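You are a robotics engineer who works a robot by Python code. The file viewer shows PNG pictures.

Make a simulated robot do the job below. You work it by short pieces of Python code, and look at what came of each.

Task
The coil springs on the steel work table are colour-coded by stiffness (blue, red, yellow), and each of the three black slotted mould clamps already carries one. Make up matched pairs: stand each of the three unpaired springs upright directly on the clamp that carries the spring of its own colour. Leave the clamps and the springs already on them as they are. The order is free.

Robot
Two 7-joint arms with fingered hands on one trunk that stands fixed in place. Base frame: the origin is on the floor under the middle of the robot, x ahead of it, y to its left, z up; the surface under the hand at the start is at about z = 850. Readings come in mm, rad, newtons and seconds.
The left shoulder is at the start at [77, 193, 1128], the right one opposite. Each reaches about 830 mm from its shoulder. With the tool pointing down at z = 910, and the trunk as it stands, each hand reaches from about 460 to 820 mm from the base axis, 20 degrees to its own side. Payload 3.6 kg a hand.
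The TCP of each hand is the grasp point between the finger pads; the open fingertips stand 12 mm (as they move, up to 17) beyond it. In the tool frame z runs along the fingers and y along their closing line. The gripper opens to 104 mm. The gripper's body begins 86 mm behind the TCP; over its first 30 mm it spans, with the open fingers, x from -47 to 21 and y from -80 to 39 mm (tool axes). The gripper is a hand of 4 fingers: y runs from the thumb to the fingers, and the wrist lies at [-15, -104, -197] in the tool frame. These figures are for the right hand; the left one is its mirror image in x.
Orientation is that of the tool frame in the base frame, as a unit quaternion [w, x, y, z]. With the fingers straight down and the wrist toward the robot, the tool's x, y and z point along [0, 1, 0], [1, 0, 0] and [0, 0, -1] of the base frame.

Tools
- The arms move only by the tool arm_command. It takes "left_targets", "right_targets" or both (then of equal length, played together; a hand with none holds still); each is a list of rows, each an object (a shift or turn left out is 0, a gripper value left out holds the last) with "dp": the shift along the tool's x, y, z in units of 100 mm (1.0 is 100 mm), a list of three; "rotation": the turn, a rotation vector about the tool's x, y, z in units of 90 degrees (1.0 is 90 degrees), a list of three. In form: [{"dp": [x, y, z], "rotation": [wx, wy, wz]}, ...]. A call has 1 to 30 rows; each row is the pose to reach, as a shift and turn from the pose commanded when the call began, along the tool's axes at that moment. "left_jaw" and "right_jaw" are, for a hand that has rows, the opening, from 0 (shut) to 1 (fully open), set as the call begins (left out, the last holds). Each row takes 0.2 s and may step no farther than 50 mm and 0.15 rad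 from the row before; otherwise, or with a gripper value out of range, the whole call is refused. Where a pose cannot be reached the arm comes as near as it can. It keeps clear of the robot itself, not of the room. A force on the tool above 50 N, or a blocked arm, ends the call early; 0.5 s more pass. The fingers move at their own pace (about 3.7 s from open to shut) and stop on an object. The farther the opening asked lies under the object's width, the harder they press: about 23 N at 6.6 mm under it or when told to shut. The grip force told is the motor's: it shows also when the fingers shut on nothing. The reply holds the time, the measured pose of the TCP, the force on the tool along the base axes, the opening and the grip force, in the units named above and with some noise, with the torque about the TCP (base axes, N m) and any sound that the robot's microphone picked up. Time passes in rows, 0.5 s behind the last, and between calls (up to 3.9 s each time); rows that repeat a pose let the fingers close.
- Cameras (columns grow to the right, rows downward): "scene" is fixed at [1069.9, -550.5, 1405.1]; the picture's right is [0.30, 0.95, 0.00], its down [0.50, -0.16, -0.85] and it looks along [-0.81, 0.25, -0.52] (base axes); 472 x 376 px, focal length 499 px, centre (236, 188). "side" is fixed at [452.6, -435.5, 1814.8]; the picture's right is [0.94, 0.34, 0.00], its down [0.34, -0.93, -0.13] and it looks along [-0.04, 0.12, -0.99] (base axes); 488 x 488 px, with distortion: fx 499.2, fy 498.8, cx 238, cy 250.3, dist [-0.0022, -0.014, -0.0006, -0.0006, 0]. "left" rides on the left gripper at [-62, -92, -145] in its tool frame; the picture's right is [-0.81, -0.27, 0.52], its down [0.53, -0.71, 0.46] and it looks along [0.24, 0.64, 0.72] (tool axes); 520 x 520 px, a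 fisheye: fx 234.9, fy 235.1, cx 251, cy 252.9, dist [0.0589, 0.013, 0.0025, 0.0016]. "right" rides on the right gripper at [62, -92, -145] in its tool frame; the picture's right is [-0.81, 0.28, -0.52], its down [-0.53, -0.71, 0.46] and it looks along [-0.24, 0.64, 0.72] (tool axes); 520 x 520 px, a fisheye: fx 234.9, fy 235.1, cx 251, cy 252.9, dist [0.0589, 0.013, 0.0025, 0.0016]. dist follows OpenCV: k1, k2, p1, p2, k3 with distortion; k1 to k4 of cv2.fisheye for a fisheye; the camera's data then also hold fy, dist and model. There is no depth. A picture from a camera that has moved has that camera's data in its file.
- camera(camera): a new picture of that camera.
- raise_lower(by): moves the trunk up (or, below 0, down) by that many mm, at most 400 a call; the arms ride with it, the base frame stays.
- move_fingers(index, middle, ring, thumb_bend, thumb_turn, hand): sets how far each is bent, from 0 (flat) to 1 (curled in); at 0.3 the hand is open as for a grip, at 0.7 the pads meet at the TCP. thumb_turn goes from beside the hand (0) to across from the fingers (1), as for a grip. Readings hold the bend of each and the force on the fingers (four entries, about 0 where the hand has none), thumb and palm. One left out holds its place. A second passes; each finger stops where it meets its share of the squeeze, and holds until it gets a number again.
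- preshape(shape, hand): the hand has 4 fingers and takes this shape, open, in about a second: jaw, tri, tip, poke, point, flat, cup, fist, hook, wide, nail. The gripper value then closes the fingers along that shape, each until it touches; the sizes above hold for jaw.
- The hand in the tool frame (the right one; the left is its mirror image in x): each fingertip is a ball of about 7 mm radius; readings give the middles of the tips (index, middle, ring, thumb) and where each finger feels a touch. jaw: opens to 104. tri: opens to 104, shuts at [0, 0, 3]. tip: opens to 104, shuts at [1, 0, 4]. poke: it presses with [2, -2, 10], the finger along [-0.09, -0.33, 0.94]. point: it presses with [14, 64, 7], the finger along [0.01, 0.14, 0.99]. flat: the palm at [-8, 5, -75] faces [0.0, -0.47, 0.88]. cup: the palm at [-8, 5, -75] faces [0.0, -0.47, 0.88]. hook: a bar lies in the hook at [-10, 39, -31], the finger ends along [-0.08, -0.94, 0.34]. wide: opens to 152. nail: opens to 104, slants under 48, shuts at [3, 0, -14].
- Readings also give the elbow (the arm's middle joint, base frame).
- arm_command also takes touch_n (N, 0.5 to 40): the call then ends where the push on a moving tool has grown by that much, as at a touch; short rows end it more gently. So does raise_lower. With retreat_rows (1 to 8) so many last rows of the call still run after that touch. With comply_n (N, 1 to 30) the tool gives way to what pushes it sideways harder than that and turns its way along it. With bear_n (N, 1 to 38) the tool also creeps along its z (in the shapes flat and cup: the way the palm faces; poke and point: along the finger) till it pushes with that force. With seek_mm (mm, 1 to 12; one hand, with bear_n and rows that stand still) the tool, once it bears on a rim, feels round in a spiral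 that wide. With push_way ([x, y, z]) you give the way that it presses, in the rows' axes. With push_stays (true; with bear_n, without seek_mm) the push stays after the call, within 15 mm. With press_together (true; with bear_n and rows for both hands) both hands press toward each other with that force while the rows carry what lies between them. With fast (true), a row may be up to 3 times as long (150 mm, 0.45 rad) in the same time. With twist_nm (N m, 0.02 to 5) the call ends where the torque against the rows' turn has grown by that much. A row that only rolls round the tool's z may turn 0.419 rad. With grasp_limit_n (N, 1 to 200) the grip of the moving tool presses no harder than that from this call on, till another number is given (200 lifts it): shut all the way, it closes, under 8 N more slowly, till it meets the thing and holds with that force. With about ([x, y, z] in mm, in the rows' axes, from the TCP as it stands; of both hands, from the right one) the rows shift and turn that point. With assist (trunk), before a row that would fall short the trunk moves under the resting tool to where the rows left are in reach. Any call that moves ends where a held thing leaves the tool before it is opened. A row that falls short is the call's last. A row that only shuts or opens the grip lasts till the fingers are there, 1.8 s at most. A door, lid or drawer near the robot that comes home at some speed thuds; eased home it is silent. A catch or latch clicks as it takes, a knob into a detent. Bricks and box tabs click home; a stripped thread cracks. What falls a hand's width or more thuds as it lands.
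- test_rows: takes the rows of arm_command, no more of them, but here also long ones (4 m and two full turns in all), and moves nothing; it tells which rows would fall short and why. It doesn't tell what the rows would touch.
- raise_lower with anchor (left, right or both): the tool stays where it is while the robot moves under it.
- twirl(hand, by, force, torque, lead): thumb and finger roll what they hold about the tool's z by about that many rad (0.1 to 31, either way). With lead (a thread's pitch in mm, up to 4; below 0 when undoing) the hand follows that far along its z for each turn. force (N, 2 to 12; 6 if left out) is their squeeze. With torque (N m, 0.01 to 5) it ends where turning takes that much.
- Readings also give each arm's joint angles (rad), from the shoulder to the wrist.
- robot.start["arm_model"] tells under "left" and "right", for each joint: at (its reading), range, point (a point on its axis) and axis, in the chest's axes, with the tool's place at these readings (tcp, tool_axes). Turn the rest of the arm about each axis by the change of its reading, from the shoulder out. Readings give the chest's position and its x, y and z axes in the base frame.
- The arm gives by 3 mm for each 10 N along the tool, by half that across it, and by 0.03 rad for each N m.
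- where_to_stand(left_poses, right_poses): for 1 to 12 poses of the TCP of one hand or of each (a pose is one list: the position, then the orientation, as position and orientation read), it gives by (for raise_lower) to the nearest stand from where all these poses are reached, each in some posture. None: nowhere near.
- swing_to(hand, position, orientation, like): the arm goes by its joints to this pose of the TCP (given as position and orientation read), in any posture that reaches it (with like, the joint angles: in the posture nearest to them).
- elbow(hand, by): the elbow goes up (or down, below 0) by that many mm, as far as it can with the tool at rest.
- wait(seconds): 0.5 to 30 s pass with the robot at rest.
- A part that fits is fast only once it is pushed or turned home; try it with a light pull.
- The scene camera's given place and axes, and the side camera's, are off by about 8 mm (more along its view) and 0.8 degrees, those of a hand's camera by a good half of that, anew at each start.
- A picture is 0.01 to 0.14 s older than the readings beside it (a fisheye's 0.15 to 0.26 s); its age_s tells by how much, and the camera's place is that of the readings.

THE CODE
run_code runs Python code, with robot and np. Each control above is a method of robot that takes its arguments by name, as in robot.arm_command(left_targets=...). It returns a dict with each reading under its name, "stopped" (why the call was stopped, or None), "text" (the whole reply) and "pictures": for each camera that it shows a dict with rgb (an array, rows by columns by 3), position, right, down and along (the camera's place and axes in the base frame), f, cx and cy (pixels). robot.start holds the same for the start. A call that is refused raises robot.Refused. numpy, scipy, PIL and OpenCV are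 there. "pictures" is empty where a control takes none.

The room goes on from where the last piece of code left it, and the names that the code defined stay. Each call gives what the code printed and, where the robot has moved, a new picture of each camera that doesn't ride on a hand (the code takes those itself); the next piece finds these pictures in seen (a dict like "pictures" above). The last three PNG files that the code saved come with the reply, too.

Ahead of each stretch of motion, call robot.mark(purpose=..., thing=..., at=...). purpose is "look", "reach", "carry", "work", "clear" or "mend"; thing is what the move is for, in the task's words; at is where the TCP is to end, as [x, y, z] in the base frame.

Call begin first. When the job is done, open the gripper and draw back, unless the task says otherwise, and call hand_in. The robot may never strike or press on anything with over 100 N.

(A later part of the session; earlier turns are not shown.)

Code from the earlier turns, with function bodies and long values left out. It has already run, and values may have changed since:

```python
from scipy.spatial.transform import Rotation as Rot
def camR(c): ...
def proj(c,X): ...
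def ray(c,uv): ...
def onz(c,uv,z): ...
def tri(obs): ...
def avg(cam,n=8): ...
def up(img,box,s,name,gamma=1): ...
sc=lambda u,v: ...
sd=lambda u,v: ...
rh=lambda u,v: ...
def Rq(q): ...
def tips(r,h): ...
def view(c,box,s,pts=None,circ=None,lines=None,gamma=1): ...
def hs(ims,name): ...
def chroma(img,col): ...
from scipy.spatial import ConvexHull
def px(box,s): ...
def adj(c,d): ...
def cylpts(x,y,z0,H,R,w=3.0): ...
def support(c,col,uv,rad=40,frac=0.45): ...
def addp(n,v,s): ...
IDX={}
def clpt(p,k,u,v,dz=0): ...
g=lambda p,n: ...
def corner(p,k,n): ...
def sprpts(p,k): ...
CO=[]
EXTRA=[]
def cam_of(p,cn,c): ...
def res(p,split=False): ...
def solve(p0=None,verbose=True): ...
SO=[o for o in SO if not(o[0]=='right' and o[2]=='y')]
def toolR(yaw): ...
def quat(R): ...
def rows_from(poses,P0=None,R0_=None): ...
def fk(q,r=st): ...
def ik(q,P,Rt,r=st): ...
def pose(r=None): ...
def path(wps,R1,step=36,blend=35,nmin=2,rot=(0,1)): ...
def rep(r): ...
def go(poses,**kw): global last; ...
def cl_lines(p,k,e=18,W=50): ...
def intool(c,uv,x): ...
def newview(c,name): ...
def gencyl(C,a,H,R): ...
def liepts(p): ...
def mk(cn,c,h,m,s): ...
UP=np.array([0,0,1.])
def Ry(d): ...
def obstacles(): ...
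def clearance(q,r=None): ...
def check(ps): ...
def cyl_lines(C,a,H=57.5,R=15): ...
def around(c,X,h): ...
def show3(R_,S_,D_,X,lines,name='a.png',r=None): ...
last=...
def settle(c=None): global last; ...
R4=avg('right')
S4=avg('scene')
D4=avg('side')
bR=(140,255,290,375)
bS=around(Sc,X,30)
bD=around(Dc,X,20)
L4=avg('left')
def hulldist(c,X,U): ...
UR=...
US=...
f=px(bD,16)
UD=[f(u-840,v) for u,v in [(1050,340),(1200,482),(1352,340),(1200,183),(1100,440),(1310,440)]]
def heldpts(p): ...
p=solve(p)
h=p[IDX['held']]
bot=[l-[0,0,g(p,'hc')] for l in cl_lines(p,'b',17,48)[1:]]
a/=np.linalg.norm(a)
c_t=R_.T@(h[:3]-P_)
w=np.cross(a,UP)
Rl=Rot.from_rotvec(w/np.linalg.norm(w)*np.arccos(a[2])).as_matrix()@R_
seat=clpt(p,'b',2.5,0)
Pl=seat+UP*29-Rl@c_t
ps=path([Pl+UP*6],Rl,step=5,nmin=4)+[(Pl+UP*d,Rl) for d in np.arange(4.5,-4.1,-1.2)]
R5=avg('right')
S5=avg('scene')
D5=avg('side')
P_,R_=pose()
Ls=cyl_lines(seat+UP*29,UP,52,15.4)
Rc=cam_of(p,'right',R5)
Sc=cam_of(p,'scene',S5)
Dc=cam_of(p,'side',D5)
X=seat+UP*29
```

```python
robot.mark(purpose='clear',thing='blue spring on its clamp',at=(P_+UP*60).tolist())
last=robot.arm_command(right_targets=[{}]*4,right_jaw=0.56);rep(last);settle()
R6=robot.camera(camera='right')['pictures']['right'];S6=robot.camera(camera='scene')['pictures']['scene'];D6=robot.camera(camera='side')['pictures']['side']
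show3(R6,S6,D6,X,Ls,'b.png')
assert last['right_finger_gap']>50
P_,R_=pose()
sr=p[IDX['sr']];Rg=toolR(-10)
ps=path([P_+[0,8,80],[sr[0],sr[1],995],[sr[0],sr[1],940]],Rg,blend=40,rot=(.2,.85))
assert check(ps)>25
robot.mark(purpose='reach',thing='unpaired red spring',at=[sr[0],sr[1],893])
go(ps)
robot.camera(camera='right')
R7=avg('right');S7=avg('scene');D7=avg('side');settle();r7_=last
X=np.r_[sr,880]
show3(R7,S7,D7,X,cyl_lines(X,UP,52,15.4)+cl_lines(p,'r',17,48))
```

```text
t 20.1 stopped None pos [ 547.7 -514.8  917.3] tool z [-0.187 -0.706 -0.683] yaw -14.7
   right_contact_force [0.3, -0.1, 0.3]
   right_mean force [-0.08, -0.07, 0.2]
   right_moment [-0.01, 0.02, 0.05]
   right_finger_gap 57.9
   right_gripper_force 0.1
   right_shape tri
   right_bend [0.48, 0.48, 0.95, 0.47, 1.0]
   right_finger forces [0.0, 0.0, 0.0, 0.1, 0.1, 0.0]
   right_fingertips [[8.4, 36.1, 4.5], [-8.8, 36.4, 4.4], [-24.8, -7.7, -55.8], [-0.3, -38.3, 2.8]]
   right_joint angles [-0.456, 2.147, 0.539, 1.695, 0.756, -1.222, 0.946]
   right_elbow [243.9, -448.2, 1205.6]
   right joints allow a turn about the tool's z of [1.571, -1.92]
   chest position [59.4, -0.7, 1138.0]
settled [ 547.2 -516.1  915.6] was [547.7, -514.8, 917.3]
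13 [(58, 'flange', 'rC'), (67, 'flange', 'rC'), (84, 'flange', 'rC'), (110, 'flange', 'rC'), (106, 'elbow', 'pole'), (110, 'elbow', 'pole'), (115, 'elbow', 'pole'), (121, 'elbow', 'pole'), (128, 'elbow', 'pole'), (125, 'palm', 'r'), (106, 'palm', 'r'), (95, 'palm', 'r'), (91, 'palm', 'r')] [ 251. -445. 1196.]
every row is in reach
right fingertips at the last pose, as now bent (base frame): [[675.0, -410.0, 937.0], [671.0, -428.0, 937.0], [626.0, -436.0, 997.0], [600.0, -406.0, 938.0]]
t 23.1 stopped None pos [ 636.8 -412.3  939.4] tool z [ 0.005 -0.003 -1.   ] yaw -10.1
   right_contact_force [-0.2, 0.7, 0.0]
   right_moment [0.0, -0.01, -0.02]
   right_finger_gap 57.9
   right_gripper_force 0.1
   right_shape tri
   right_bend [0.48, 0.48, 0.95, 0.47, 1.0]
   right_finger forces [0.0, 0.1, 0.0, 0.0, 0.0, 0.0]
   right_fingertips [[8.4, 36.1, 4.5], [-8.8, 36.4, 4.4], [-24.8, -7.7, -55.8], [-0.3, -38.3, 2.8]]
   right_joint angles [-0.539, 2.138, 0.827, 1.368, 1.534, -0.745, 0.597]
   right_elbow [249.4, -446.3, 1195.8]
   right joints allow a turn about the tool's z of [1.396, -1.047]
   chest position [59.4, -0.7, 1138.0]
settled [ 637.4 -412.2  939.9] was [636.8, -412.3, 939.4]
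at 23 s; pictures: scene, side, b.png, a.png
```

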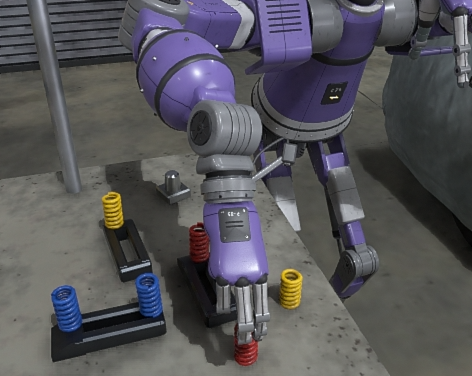

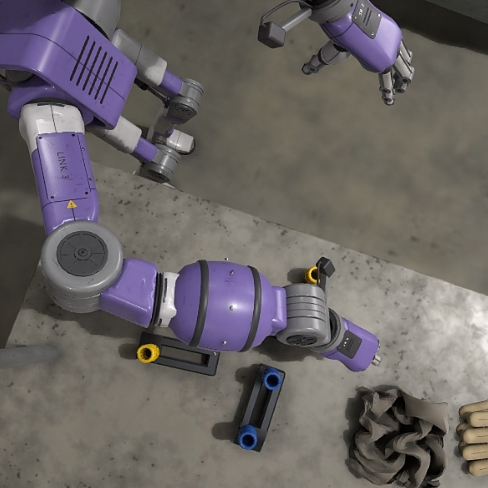

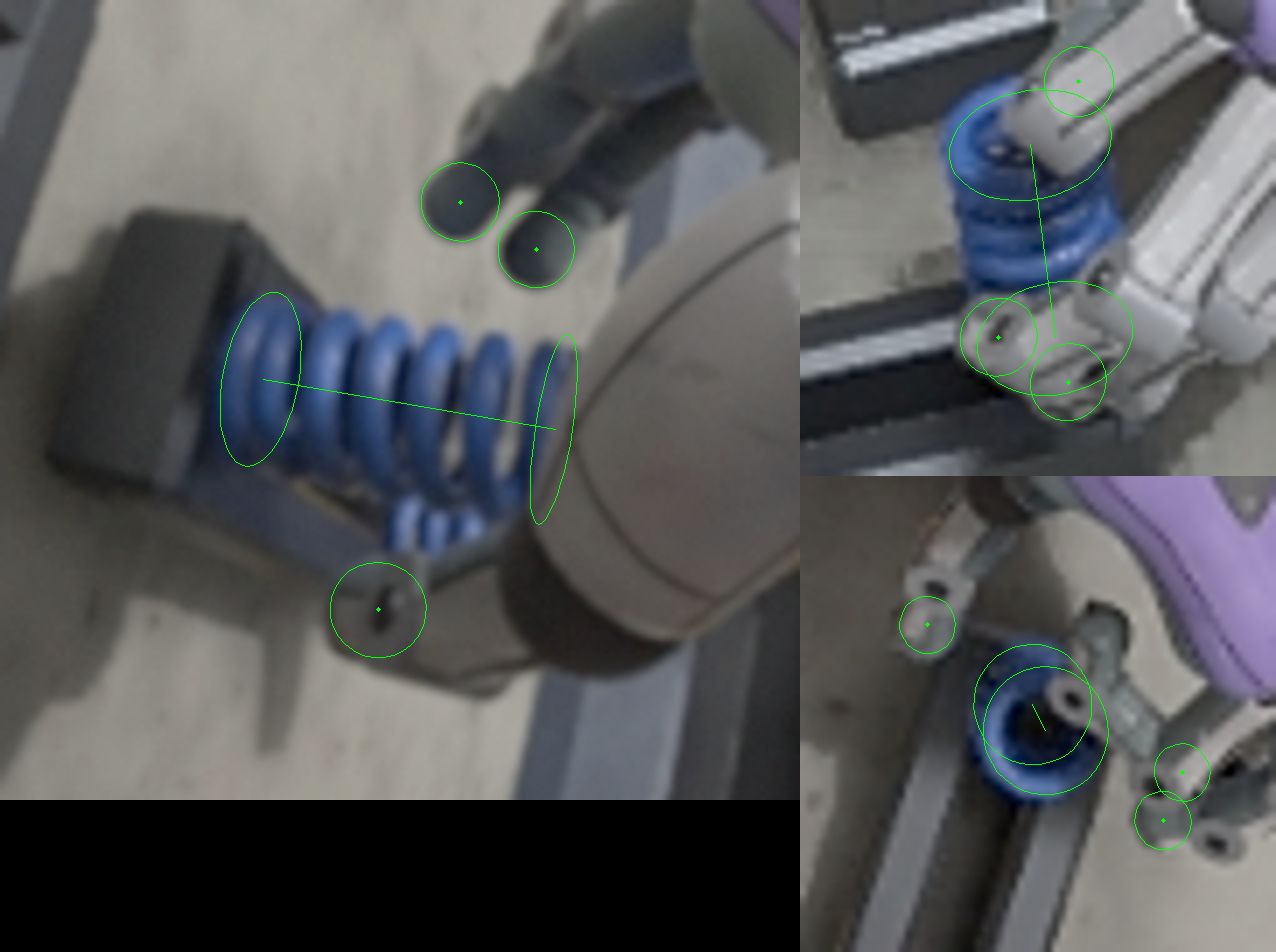

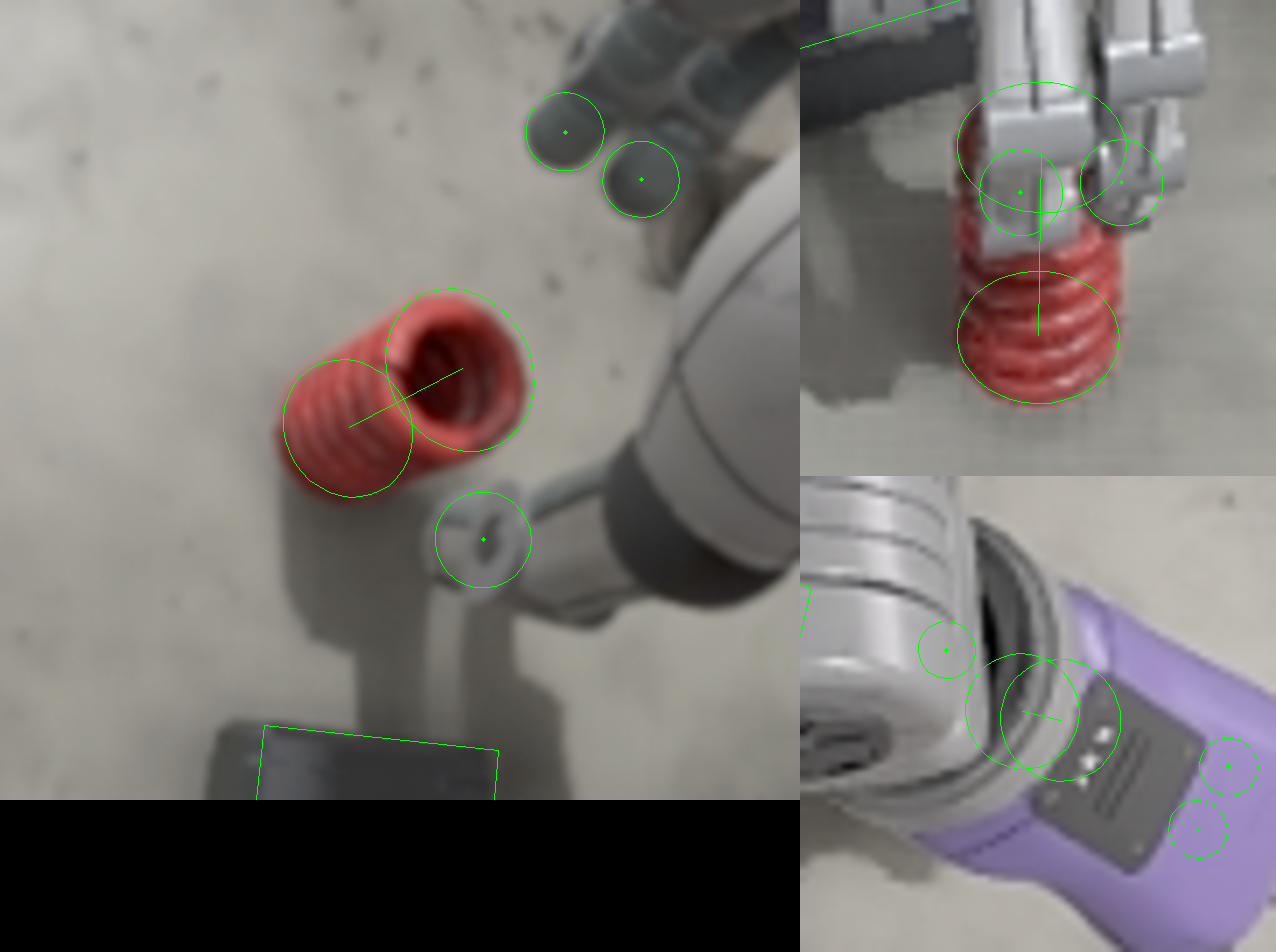

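```python
newview(R7,'v7')
Rc=cam_of(p,'right',{k:v for k,v in R7.items() if k!='id'})
SO.append(('right',R7,'r',support(R7,'r',proj(Rc,X)[0]),np.ones(24,bool),1.5))
p=solve(p,False);sr=p[IDX['sr']];print(sr,p[IDX['cr']],g(p,'zt'),g(p,'hc'))
Rc=cam_of(p,'right',R7);b7=around(Rc,clpt(p,'r',-30,0),70);print(b7)
hs([view(Rc,b7,7,lines=cl_lines(p,'r',17,48),gamma=.5)],'b.png')
ps=path([[sr[0],sr[1],897]],Rg,step=14)
go(ps,right_jaw=0.48)
last=robot.arm_command(right_targets=[{}]*4,right_jaw=0.0,grasp_limit_n=12);rep(last)
robot.camera(camera='right')
R8=avg('right');S8=avg('scene');D8=avg('side');settle();r8_=last
X=np.r_[sr,880]
show3(R8,S8,D8,X,cyl_lines(X,UP,52,15.4))
```

```text
[ 637.16763875 -411.45211828] [ 555.56192672 -424.96084213    0.09552543] 851.3809454638833 25.255958552271917
(np.int64(148), np.int64(370), np.int64(288), np.int64(510))
t 24.5 stopped None pos [ 636.5 -411.3  897.7] tool z [-0.004 -0.001 -1.   ] yaw -10.1
   right_contact_force [-0.7, -0.4, -0.5]
   right_moment [-0.04, 0.02, 0.04]
   right_finger_gap 49.3
   right_gripper_force 0.1
   right_shape tri
   right_bend [0.51, 0.51, 0.95, 0.51, 1.0]
   right_finger forces [0.0, 0.0, 0.1, 0.0, 0.0, 0.0]
   right_fingertips [[9.0, 31.8, 3.2], [-8.9, 31.2, 3.7], [-24.0, -7.2, -54.5], [-0.2, -33.2, 2.2]]
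   right_joint angles [-0.618, 2.154, 0.801, 1.356, 1.499, -0.658, 0.644]
   right_elbow [259.7, -444.3, 1185.6]
   right joints allow a turn about the tool's z of [1.396, -1.047]
   chest position [59.4, -0.7, 1138.0]
t 26.9 stopped None pos [ 636.6 -411.   897.4] tool z [-0.004 -0.001 -1.   ] yaw -10.1
   right_contact_force [-0.6, 0.3, -0.3]
   right_mean force [0.04, -0.09, -0.07]
   right_moment [-0.01, 0.0, 0.01]
   right_finger_gap 24.0
   right_gripper_force 12.7
   right_shape tri
   right_bend [0.62, 0.62, 1.0, 0.59, 1.0]
   right_finger forces [6.4, 6.5, 0.1, 0.0, 11.5, 0.0]
   right_fingertips [[9.4, 18.0, 4.5], [-9.1, 18.7, 4.6], [-24.6, -5.9, -63.9], [-0.5, -20.6, 3.8]]
   right_touch [[6.1, 14.0, 3.7], [-6.8, 14.1, 3.7], None, [0.9, -15.9, 2.8]]
   right_joint angles [-0.62, 2.154, 0.801, 1.356, 1.499, -0.658, 0.646]
   right_elbow [258.3, -443.9, 1187.1]
   right joints allow a turn about the tool's z of [1.396, -1.047]
   chest position [59.4, -0.7, 1138.0]
settled [ 637.2 -411.4  898. ] was [636.6, -411.0, 897.4]
at 27 s; pictures: scene, side, b.png, a.png
```

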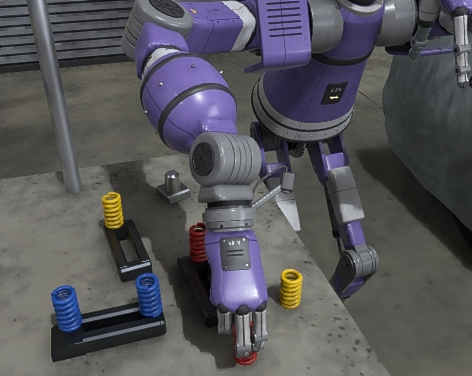

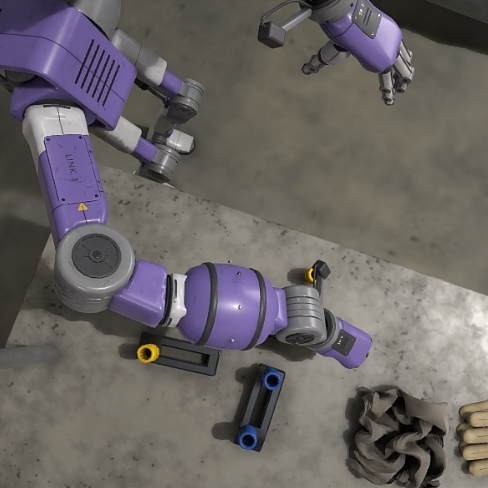

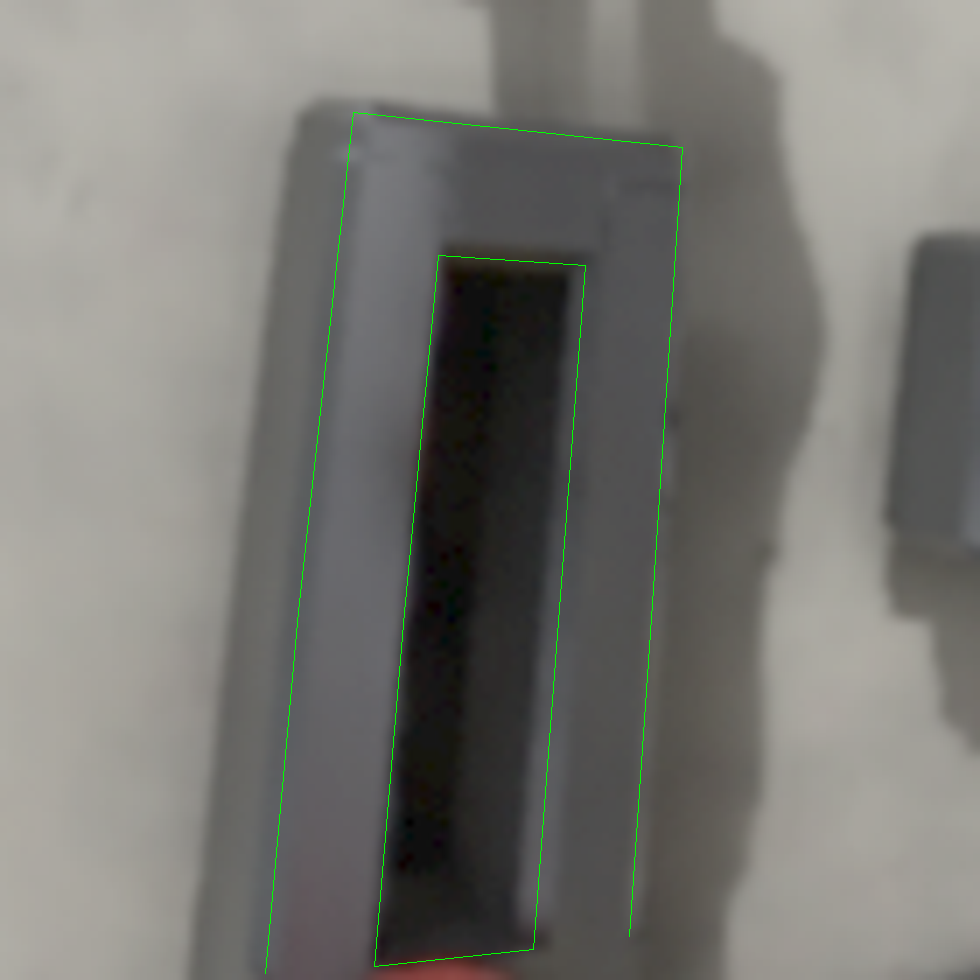

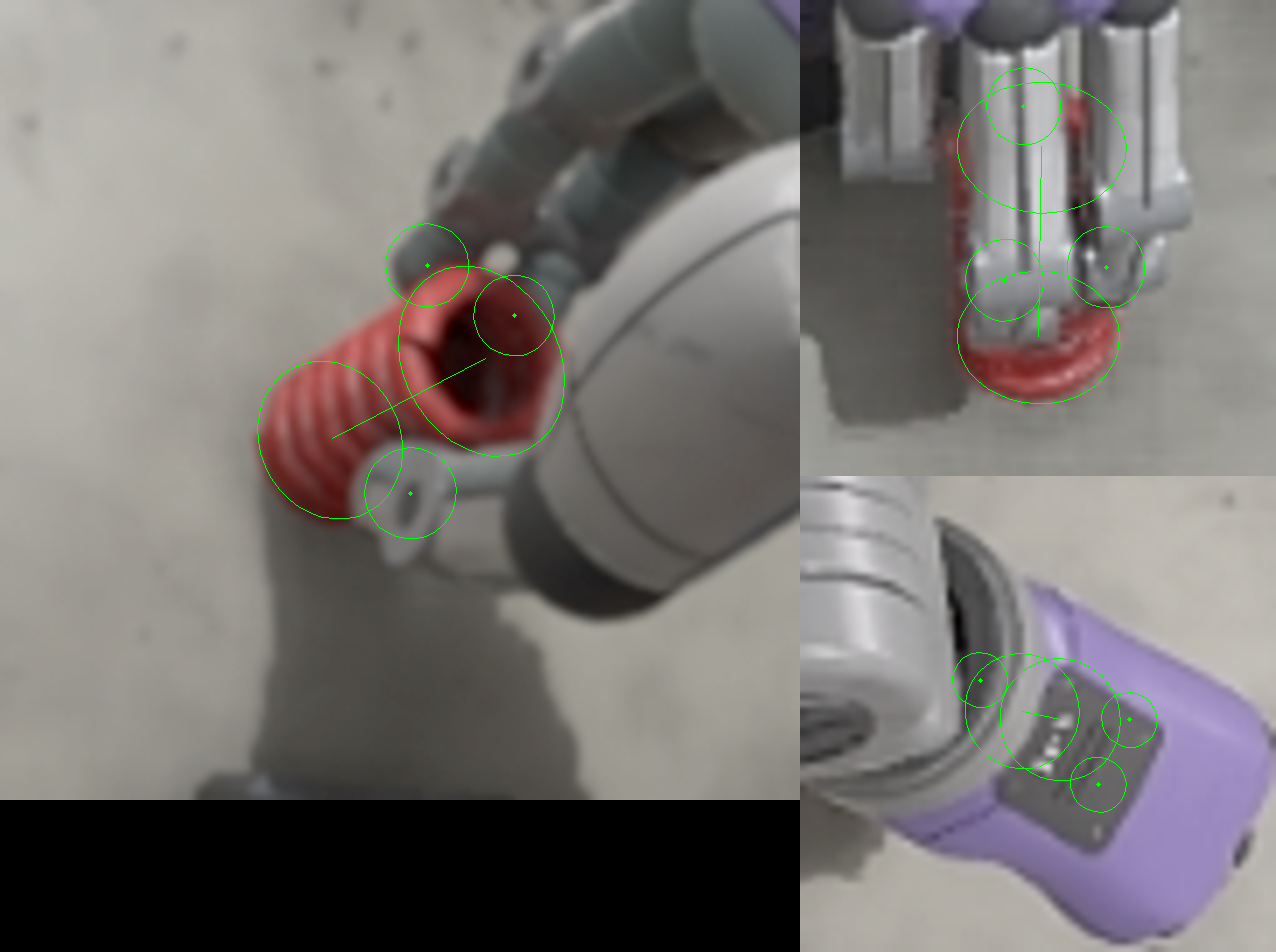

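```python
P_,R_=pose();c_t=R_.T@(np.r_[sr,g(p,'zt')+29]-P_);a_t=R_.T@UP
seat=clpt(p,'r',3,0);Pl=seat+UP*29-R_@c_t;print(Pl)
ps=path([P_+UP*52,Pl+UP*27,Pl+UP*9],R_,step=24,blend=22)
assert check(ps)>25
robot.mark(purpose='carry',thing='unpaired red spring',at=Pl.tolist())
go(ps)
robot.camera(camera='right')
R9=avg('right');S9=avg('scene');D9=avg('side');L9=avg('left');settle();r9_=last
P_,R_=pose();X=P_+R_@c_t
Ls=cyl_lines(X,UP,52,15.4)+cl_lines(p,'r',17,48)
show3(R9,S9,D9,X,Ls)
Lc=cam_of(p,'left',L9);Rc=cam_of(p,'right',R9)
hs([view(Lc,around(Lc,X,32),12,lines=Ls,gamma=.6),view(Rc,around(Rc,X,48),9,lines=Ls,gamma=.6)],'b.png')
```

```text
[ 558.62634808 -424.66205165  923.29064431]
8 [(55, 'palm', 'r'), (72, 'palm', 'r'), (94, 'palm', 'r'), (102, 'palm', 'r'), (87, 'elbow', 'pole'), (69, 'elbow', 'pole'), (62, 'elbow', 'pole'), (63, 'elbow', 'pole')] [ 176. -486. 1180.]
every row is in reach
right fingertips at the last pose, as now bent (base frame): [[578.0, -419.0, 928.0], [575.0, -437.0, 928.0], [548.0, -449.0, 996.0], [538.0, -421.0, 929.0]]
t 28.9 stopped None pos [ 558.2 -426.2  931.8] tool z [-0.006 -0.002 -1.   ] yaw -10.1
   right_contact_force [-0.4, -1.0, -0.5]
   right_moment [-0.01, 0.04, -0.04]
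   right_finger_gap 23.8
   right_gripper_force 12.1
   right_shape tri
   right_bend [0.62, 0.62, 1.0, 0.59, 1.0]
   right_finger forces [6.6, 7.3, 0.0, 0.1, 11.6, 0.1]
   right_fingertips [[9.4, 18.0, 4.5], [-8.1, 17.6, 4.3], [-25.7, -5.3, -64.3], [-0.5, -20.6, 3.8]]
   right_touch [[6.3, 14.0, 3.7], [-5.2, 14.1, 3.7], None, [1.1, -16.2, 3.3]]
   right_joint angles [-0.38, 1.855, 0.78, 1.696, 1.325, -0.853, 0.684]
   right_elbow [172.9, -484.4, 1177.5]
   right joints allow a turn about the tool's z of [2.269, -1.745]
   chest position [59.3, -0.7, 1138.9]
settled [ 559.  -426.1  932.1] was [558.2, -426.2, 931.8]
at 29 s; pictures: scene, side, a.png, b.png
```

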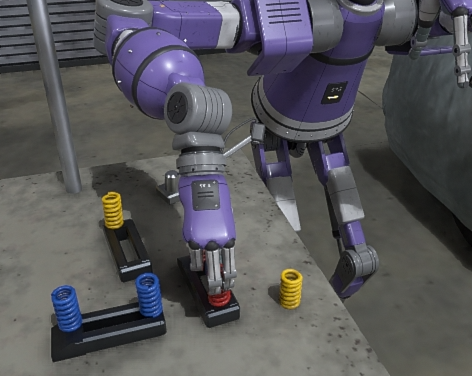

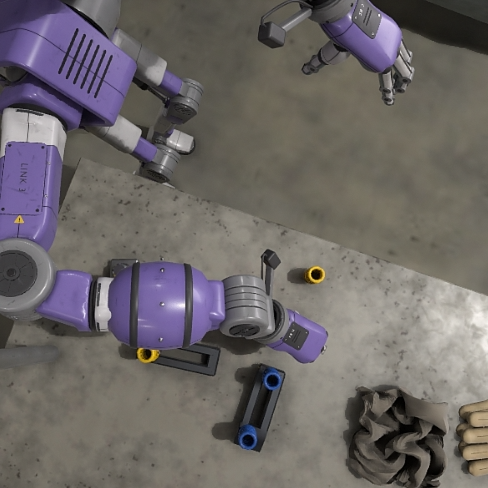

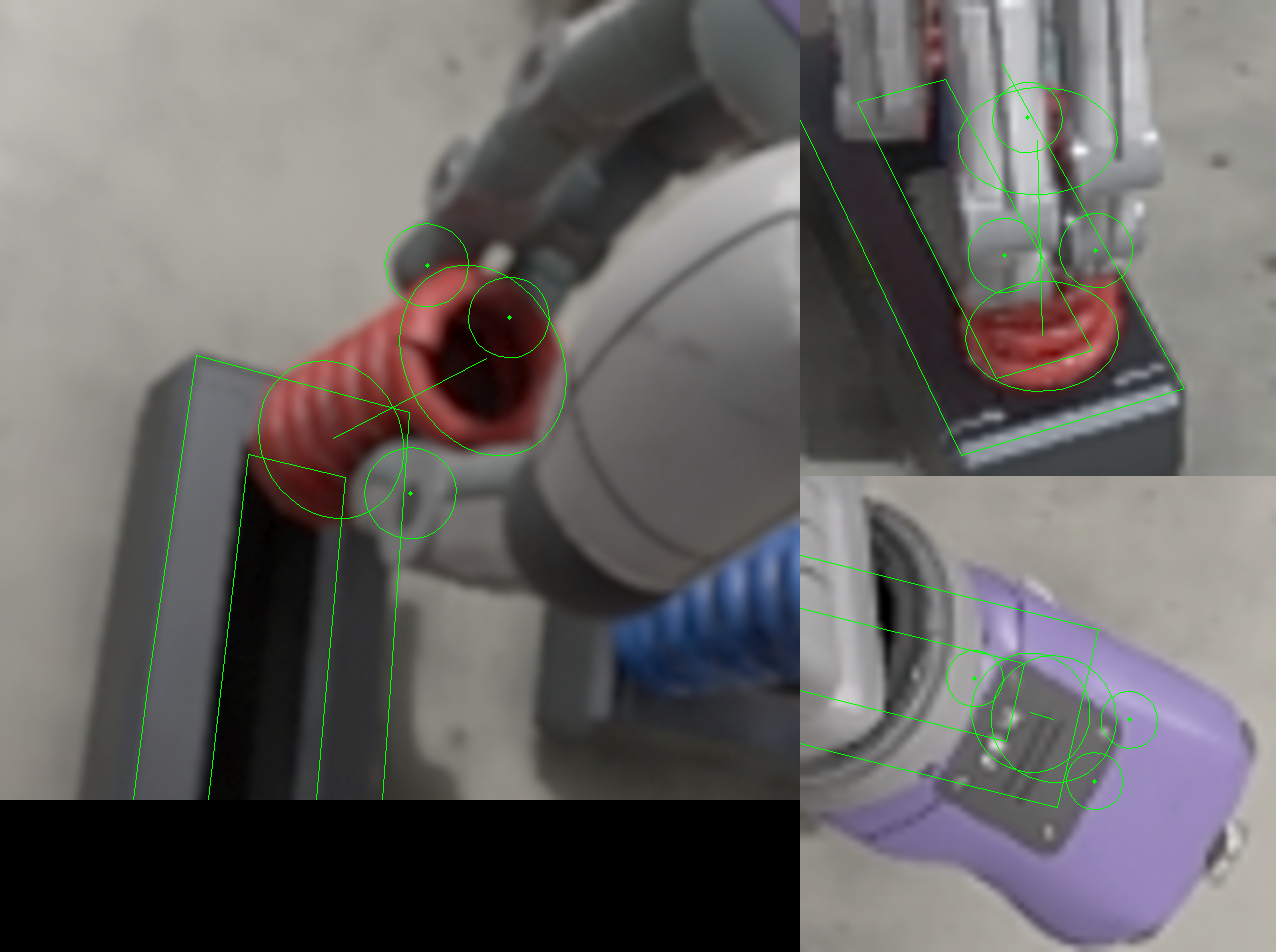

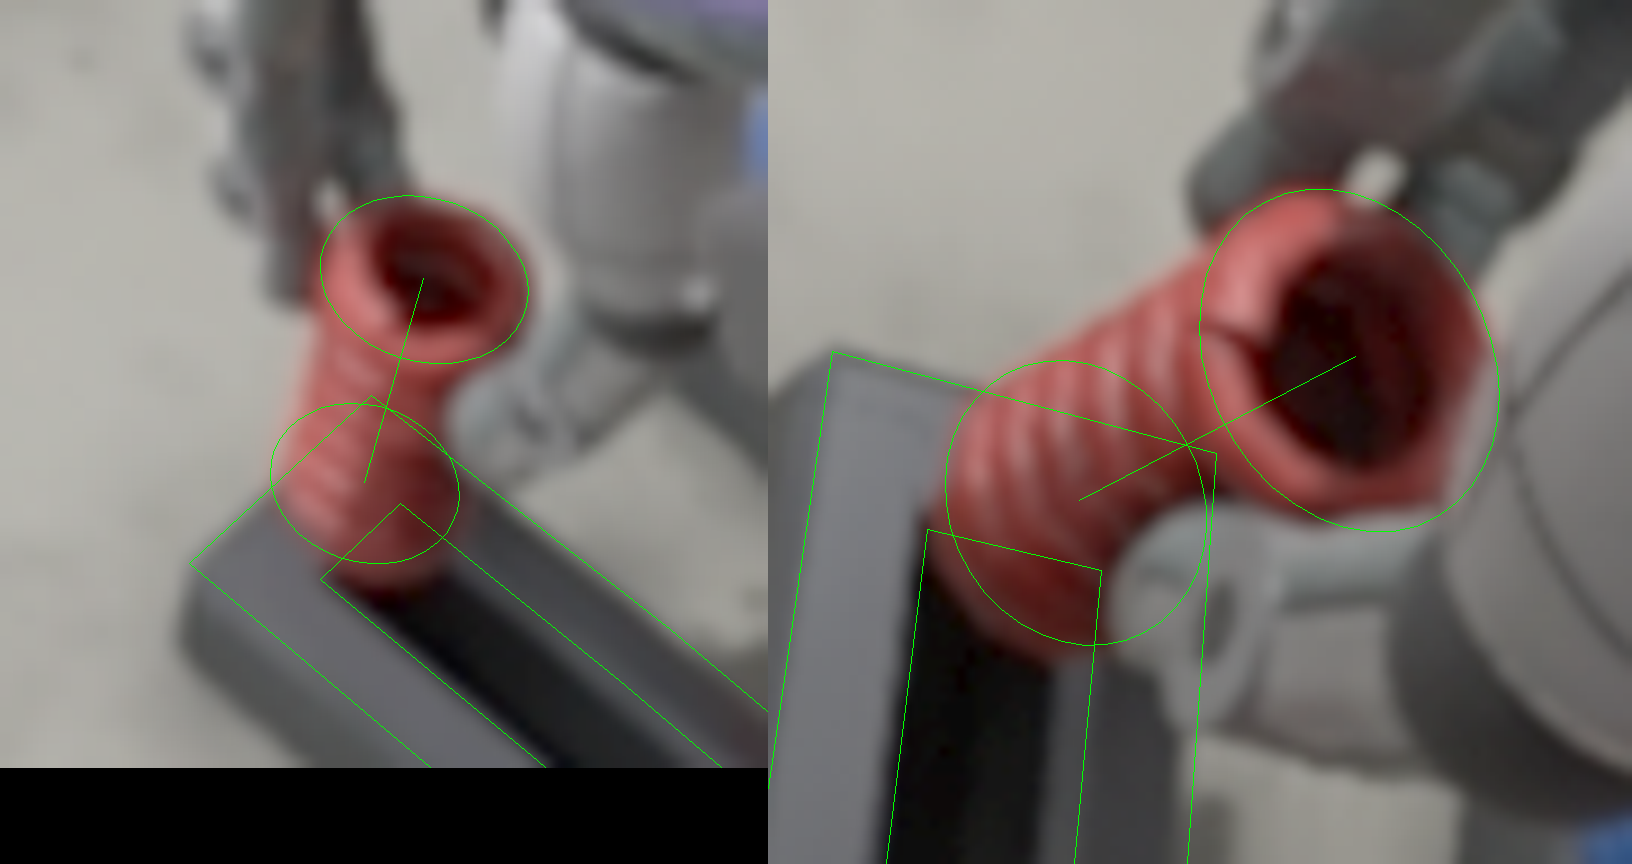

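```python
def setdown(k,Xc,a,thing,u=3,v=0):
    P_,R_=pose();a=np.array(a,float)/np.linalg.norm(a)
    c_t=R_.T@(Xc-P_);w=np.cross(a,UP);Rl=Rot.from_rotvec(w).as_matrix()@R_
    seat=clpt(p,k,u,v);Pl=seat+UP*29-Rl@c_t;print(Pl)
    ps=path([Pl+UP*4],Rl,step=5,nmin=2)+[(Pl+UP*d,Rl) for d in np.arange(2.5,-4.1,-1.2)]
    robot.mark(purpose='carry',thing=thing,at=Pl.tolist())
    go(ps,touch_n=3); return seat
seat=setdown('r',X+[-.7,.3,0],[.03,-.01,1],'unpaired red spring',3,0.3)
robot.camera(camera='right')
R10=avg('right');S10=avg('scene');D10=avg('side');L10=avg('left');settle()
X=seat+UP*29;Ls=cyl_lines(X,UP,52,15.4)+cl_lines(p,'r',17,48)
Lc=cam_of(p,'left',L10);Rc=cam_of(p,'right',R10);Sc=cam_of(p,'scene',S10)
hs([view(Lc,around(Lc,X,28),9,lines=Ls,gamma=.6),view(Rc,around(Rc,X,48),6,lines=Ls,gamma=.6),view(Sc,around(Sc,X,34),7,lines=Ls,gamma=.6)],'b.png')
```

```text
[ 558.76161566 -424.47869396  923.30777   ]
t 31.0 stopped stopped in row 8 (right hand): the force on the tool changed by as much as was asked; the commanded pose now lies on the row's line, as far along as the tool got pos [ 558.2 -422.5  924.7] tool z [ 0.023 -0.009 -1.   ] yaw -10.1
   right_contact_force [-0.7, -0.9, -0.1]
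   right_moment [0.03, 0.03, 0.01]
   right_finger_gap 23.3
   right_gripper_force 12.0
   right_shape tri
   right_bend [0.62, 0.63, 1.0, 0.59, 1.0]
   right_finger forces [5.9, 6.5, 0.0, 0.0, 11.6, 0.1]
   right_fingertips [[9.4, 18.0, 4.5], [-9.5, 16.9, 3.7], [-25.0, -4.4, -65.4], [1.1, -20.5, 3.0]]
   right_touch [[5.7, 13.9, 4.3], [-7.1, 12.3, 3.9], None, [0.7, -15.7, 3.9]]
   right_joint angles [-0.393, 1.845, 0.768, 1.731, 1.253, -0.82, 0.745]
   right_elbow [171.4, -490.5, 1173.8]
   right joints allow a turn about the tool's z of [2.443, -1.745]
   chest position [59.0, -0.6, 1138.9]
settled [ 559.5 -423.1  924.6] was [558.2, -422.5, 924.7]
at 31 s; pictures: scene, side, b.png
```

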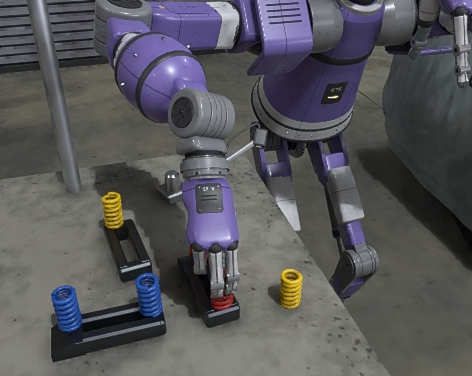

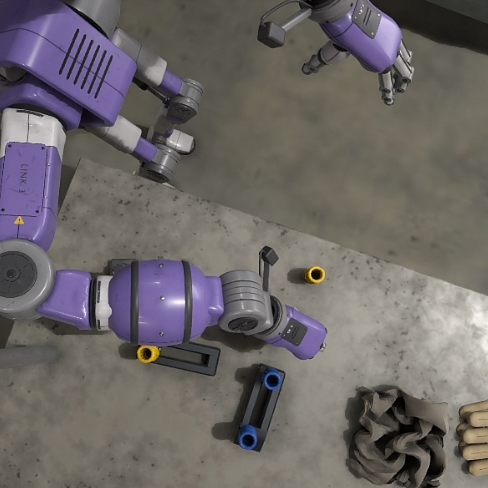

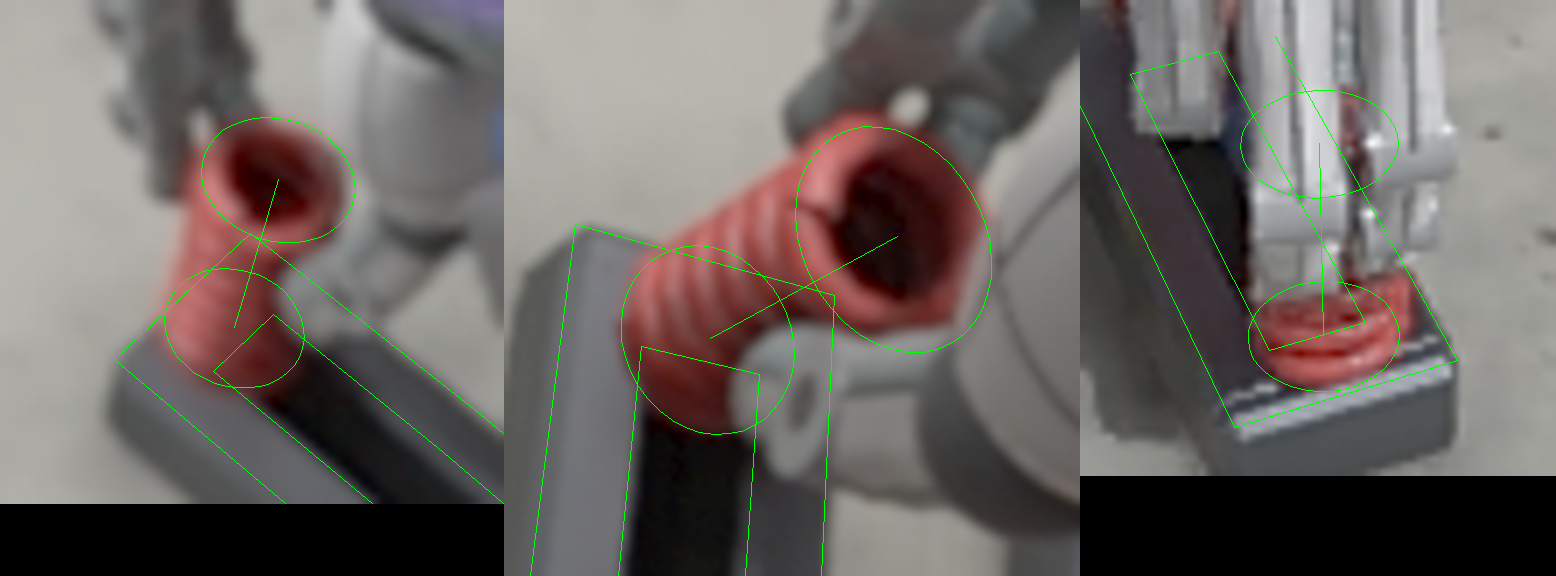

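```python
P_,R_=pose()
robot.mark(purpose='clear',thing='red spring on its clamp',at=(P_+UP*50).tolist())
last=robot.arm_command(right_targets=[{}]*4,right_jaw=0.56);print(last['right_finger_gap'],last['stopped']);settle()
assert last['right_finger_gap']>50
P_,R_=pose()
sy=p[IDX['sy']];Rg=toolR(-10)
ps=path([P_+[0,0,56],[sy[0],sy[1],975],[sy[0],sy[1],938]],Rg,blend=25,step=30)
assert check(ps)>25
robot.mark(purpose='reach',thing='unpaired yellow spring',at=[sy[0],sy[1],897])
go(ps)
robot.camera(camera='right')
R11=avg('right');S11=avg('scene');D11=avg('side');settle()
X=np.r_[sy,880]
show3(R11,S11,D11,X,cyl_lines(X,UP,52,15.4))
```

```text
57.7 None
settled [ 559.7 -423.2  924.3] was [558.5, -422.5, 924.3]
8 [(60, 'elbow', 'pole'), (59, 'elbow', 'pole'), (63, 'elbow', 'pole'), (71, 'elbow', 'pole'), (82, 'elbow', 'pole'), (95, 'elbow', 'pole'), (97, 'palm', 'y'), (89, 'palm', 'y')] [ 217. -463. 1205.]
every row is in reach
right fingertips at the last pose, as now bent (base frame): [[598.0, -316.0, 934.0], [595.0, -334.0, 934.0], [550.0, -342.0, 993.0], [524.0, -312.0, 935.0]]
t 35.2 stopped None pos [ 560.  -315.3  937.8] tool z [ 0.004  0.008 -1.   ] yaw -10.3
   right_contact_force [0.8, 0.1, -0.1]
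   right_moment [0.01, -0.01, -0.01]
   right_finger_gap 57.9
   right_gripper_force 0.1
   right_shape tri
   right_bend [0.47, 0.48, 0.95, 0.48, 1.0]
   right_finger forces [0.0, 0.1, 0.1, 0.0, 0.0, 0.0]
   right_fingertips [[8.2, 35.4, 4.3], [-9.0, 36.5, 4.6], [-24.9, -7.1, -54.9], [-0.1, -37.3, 2.9]]
   right_joint angles [-0.412, 2.03, 0.812, 1.901, 1.173, -0.932, 1.11]
   right_elbow [218.2, -463.1, 1202.0]
   right joints allow a turn about the tool's z of [1.92, -2.443]
   chest position [59.2, -0.6, 1138.9]
settled [ 561.6 -316.3  937.6] was [560.0, -315.3, 937.8]
at 35 s; pictures: scene, side, a.png
```

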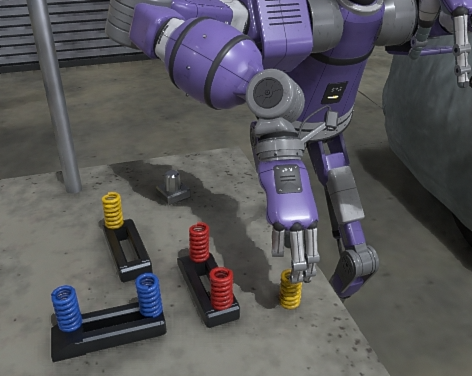

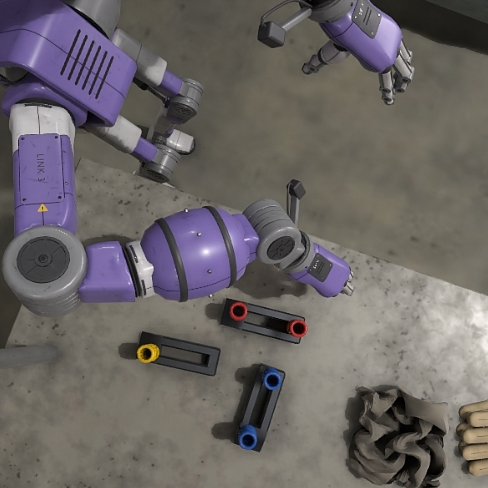

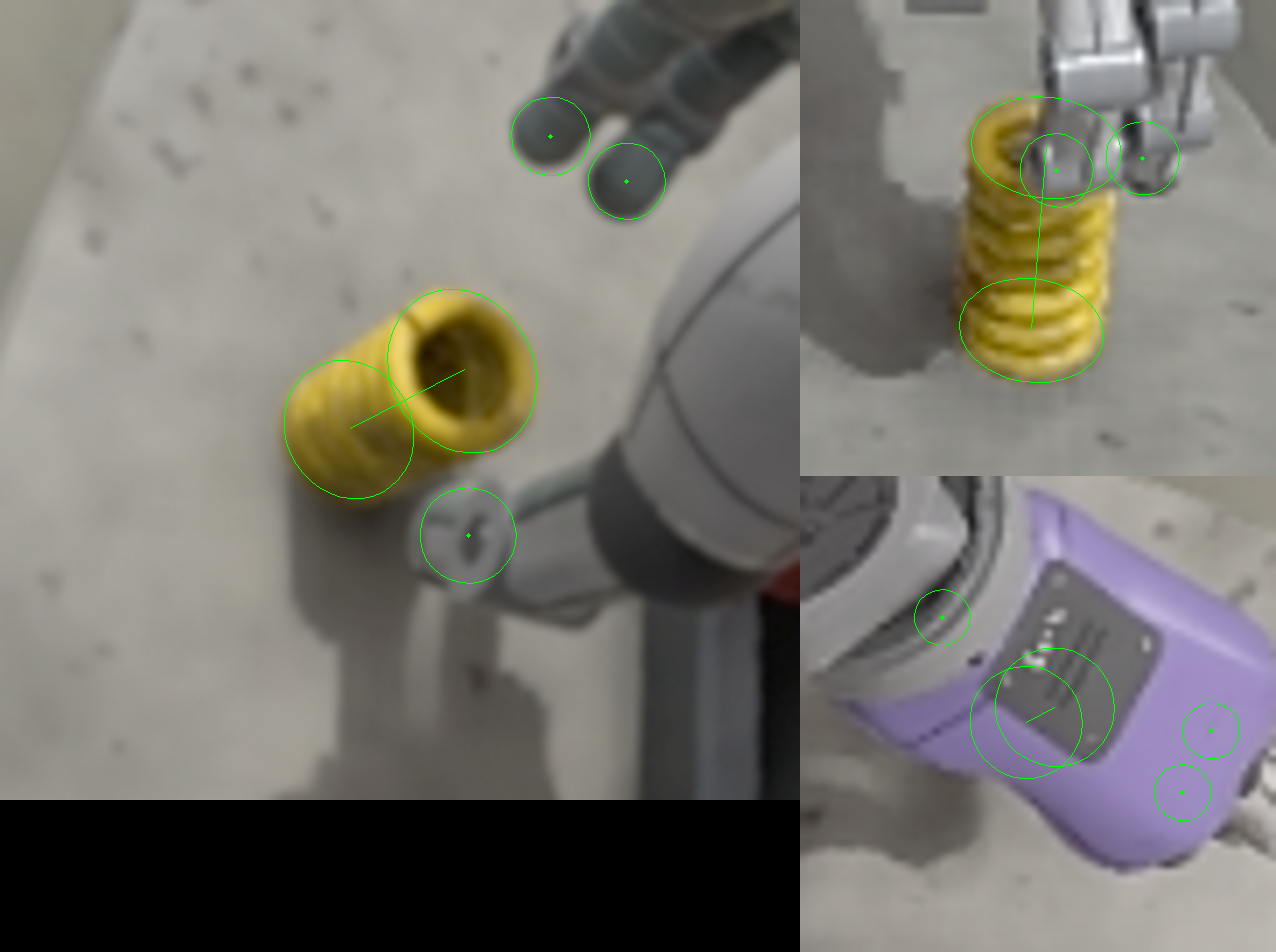

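```python
ps=path([[sy[0],sy[1],897]],Rg,step=14)
go(ps,right_jaw=0.48)
last=robot.arm_command(right_targets=[{}]*4,right_jaw=0.0,grasp_limit_n=12);rep(last)
robot.camera(camera='right')
R12=avg('right');S12=avg('scene');D12=avg('side');settle()
show3(R12,S12,D12,X,cyl_lines(X,UP,52,15.4))
```

```text
t 36.3 stopped None pos [ 561.3 -319.2  896.5] tool z [-0.003 -0.003 -1.   ] yaw -9.8
   right_contact_force [-0.2, 0.5, 0.4]
   right_moment [-0.04, 0.03, 0.03]
   right_finger_gap 49.6
   right_gripper_force 0.0
   right_shape tri
   right_bend [0.51, 0.51, 0.95, 0.51, 1.0]
   right_finger forces [0.0, 0.0, 0.1, 0.1, 0.1, 0.0]
   right_fingertips [[8.0, 32.0, 4.1], [-9.3, 31.7, 3.6], [-24.9, -7.1, -54.9], [0.3, -32.9, 3.5]]
   right_joint angles [-0.494, 2.044, 0.775, 1.888, 1.072, -0.857, 1.178]
   right_elbow [226.5, -459.7, 1190.8]
   right joints allow a turn about the tool's z of [2.094, -2.443]
   chest position [59.2, -0.8, 1138.9]
t 38.8 stopped None pos [ 561.3 -319.   896.7] tool z [-0.003 -0.003 -1.   ] yaw -9.8
   right_contact_force [0.1, 0.5, -0.1]
   right_mean force [0.0, 0.0, 0.0]
   right_moment [0.03, 0.02, 0.03]
   right_finger_gap 22.3
   right_gripper_force 10.8
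   right_shape tri
   right_bend [0.61, 0.62, 1.0, 0.6, 1.0]
   right_finger forces [5.0, 3.9, 0.0, 0.0, 9.7, 0.0]
   right_fingertips [[8.6, 19.2, 3.0], [-8.8, 17.8, 3.6], [-24.7, -5.1, -65.2], [0.1, -20.9, 3.0]]
   right_touch [[5.2, 14.6, 3.1], [-6.9, 13.1, 3.4], None, [1.2, -14.4, 3.0]]
   right_joint angles [-0.494, 2.042, 0.777, 1.888, 1.072, -0.857, 1.178]
   right_elbow [225.5, -460.7, 1193.6]
   right joints allow a turn about the tool's z of [2.094, -2.443]
   chest position [59.3, -0.7, 1138.9]
settled [ 561.7 -319.7  897.3] was [561.3, -319.0, 896.7]
at 39 s; pictures: scene, side, a.png
```

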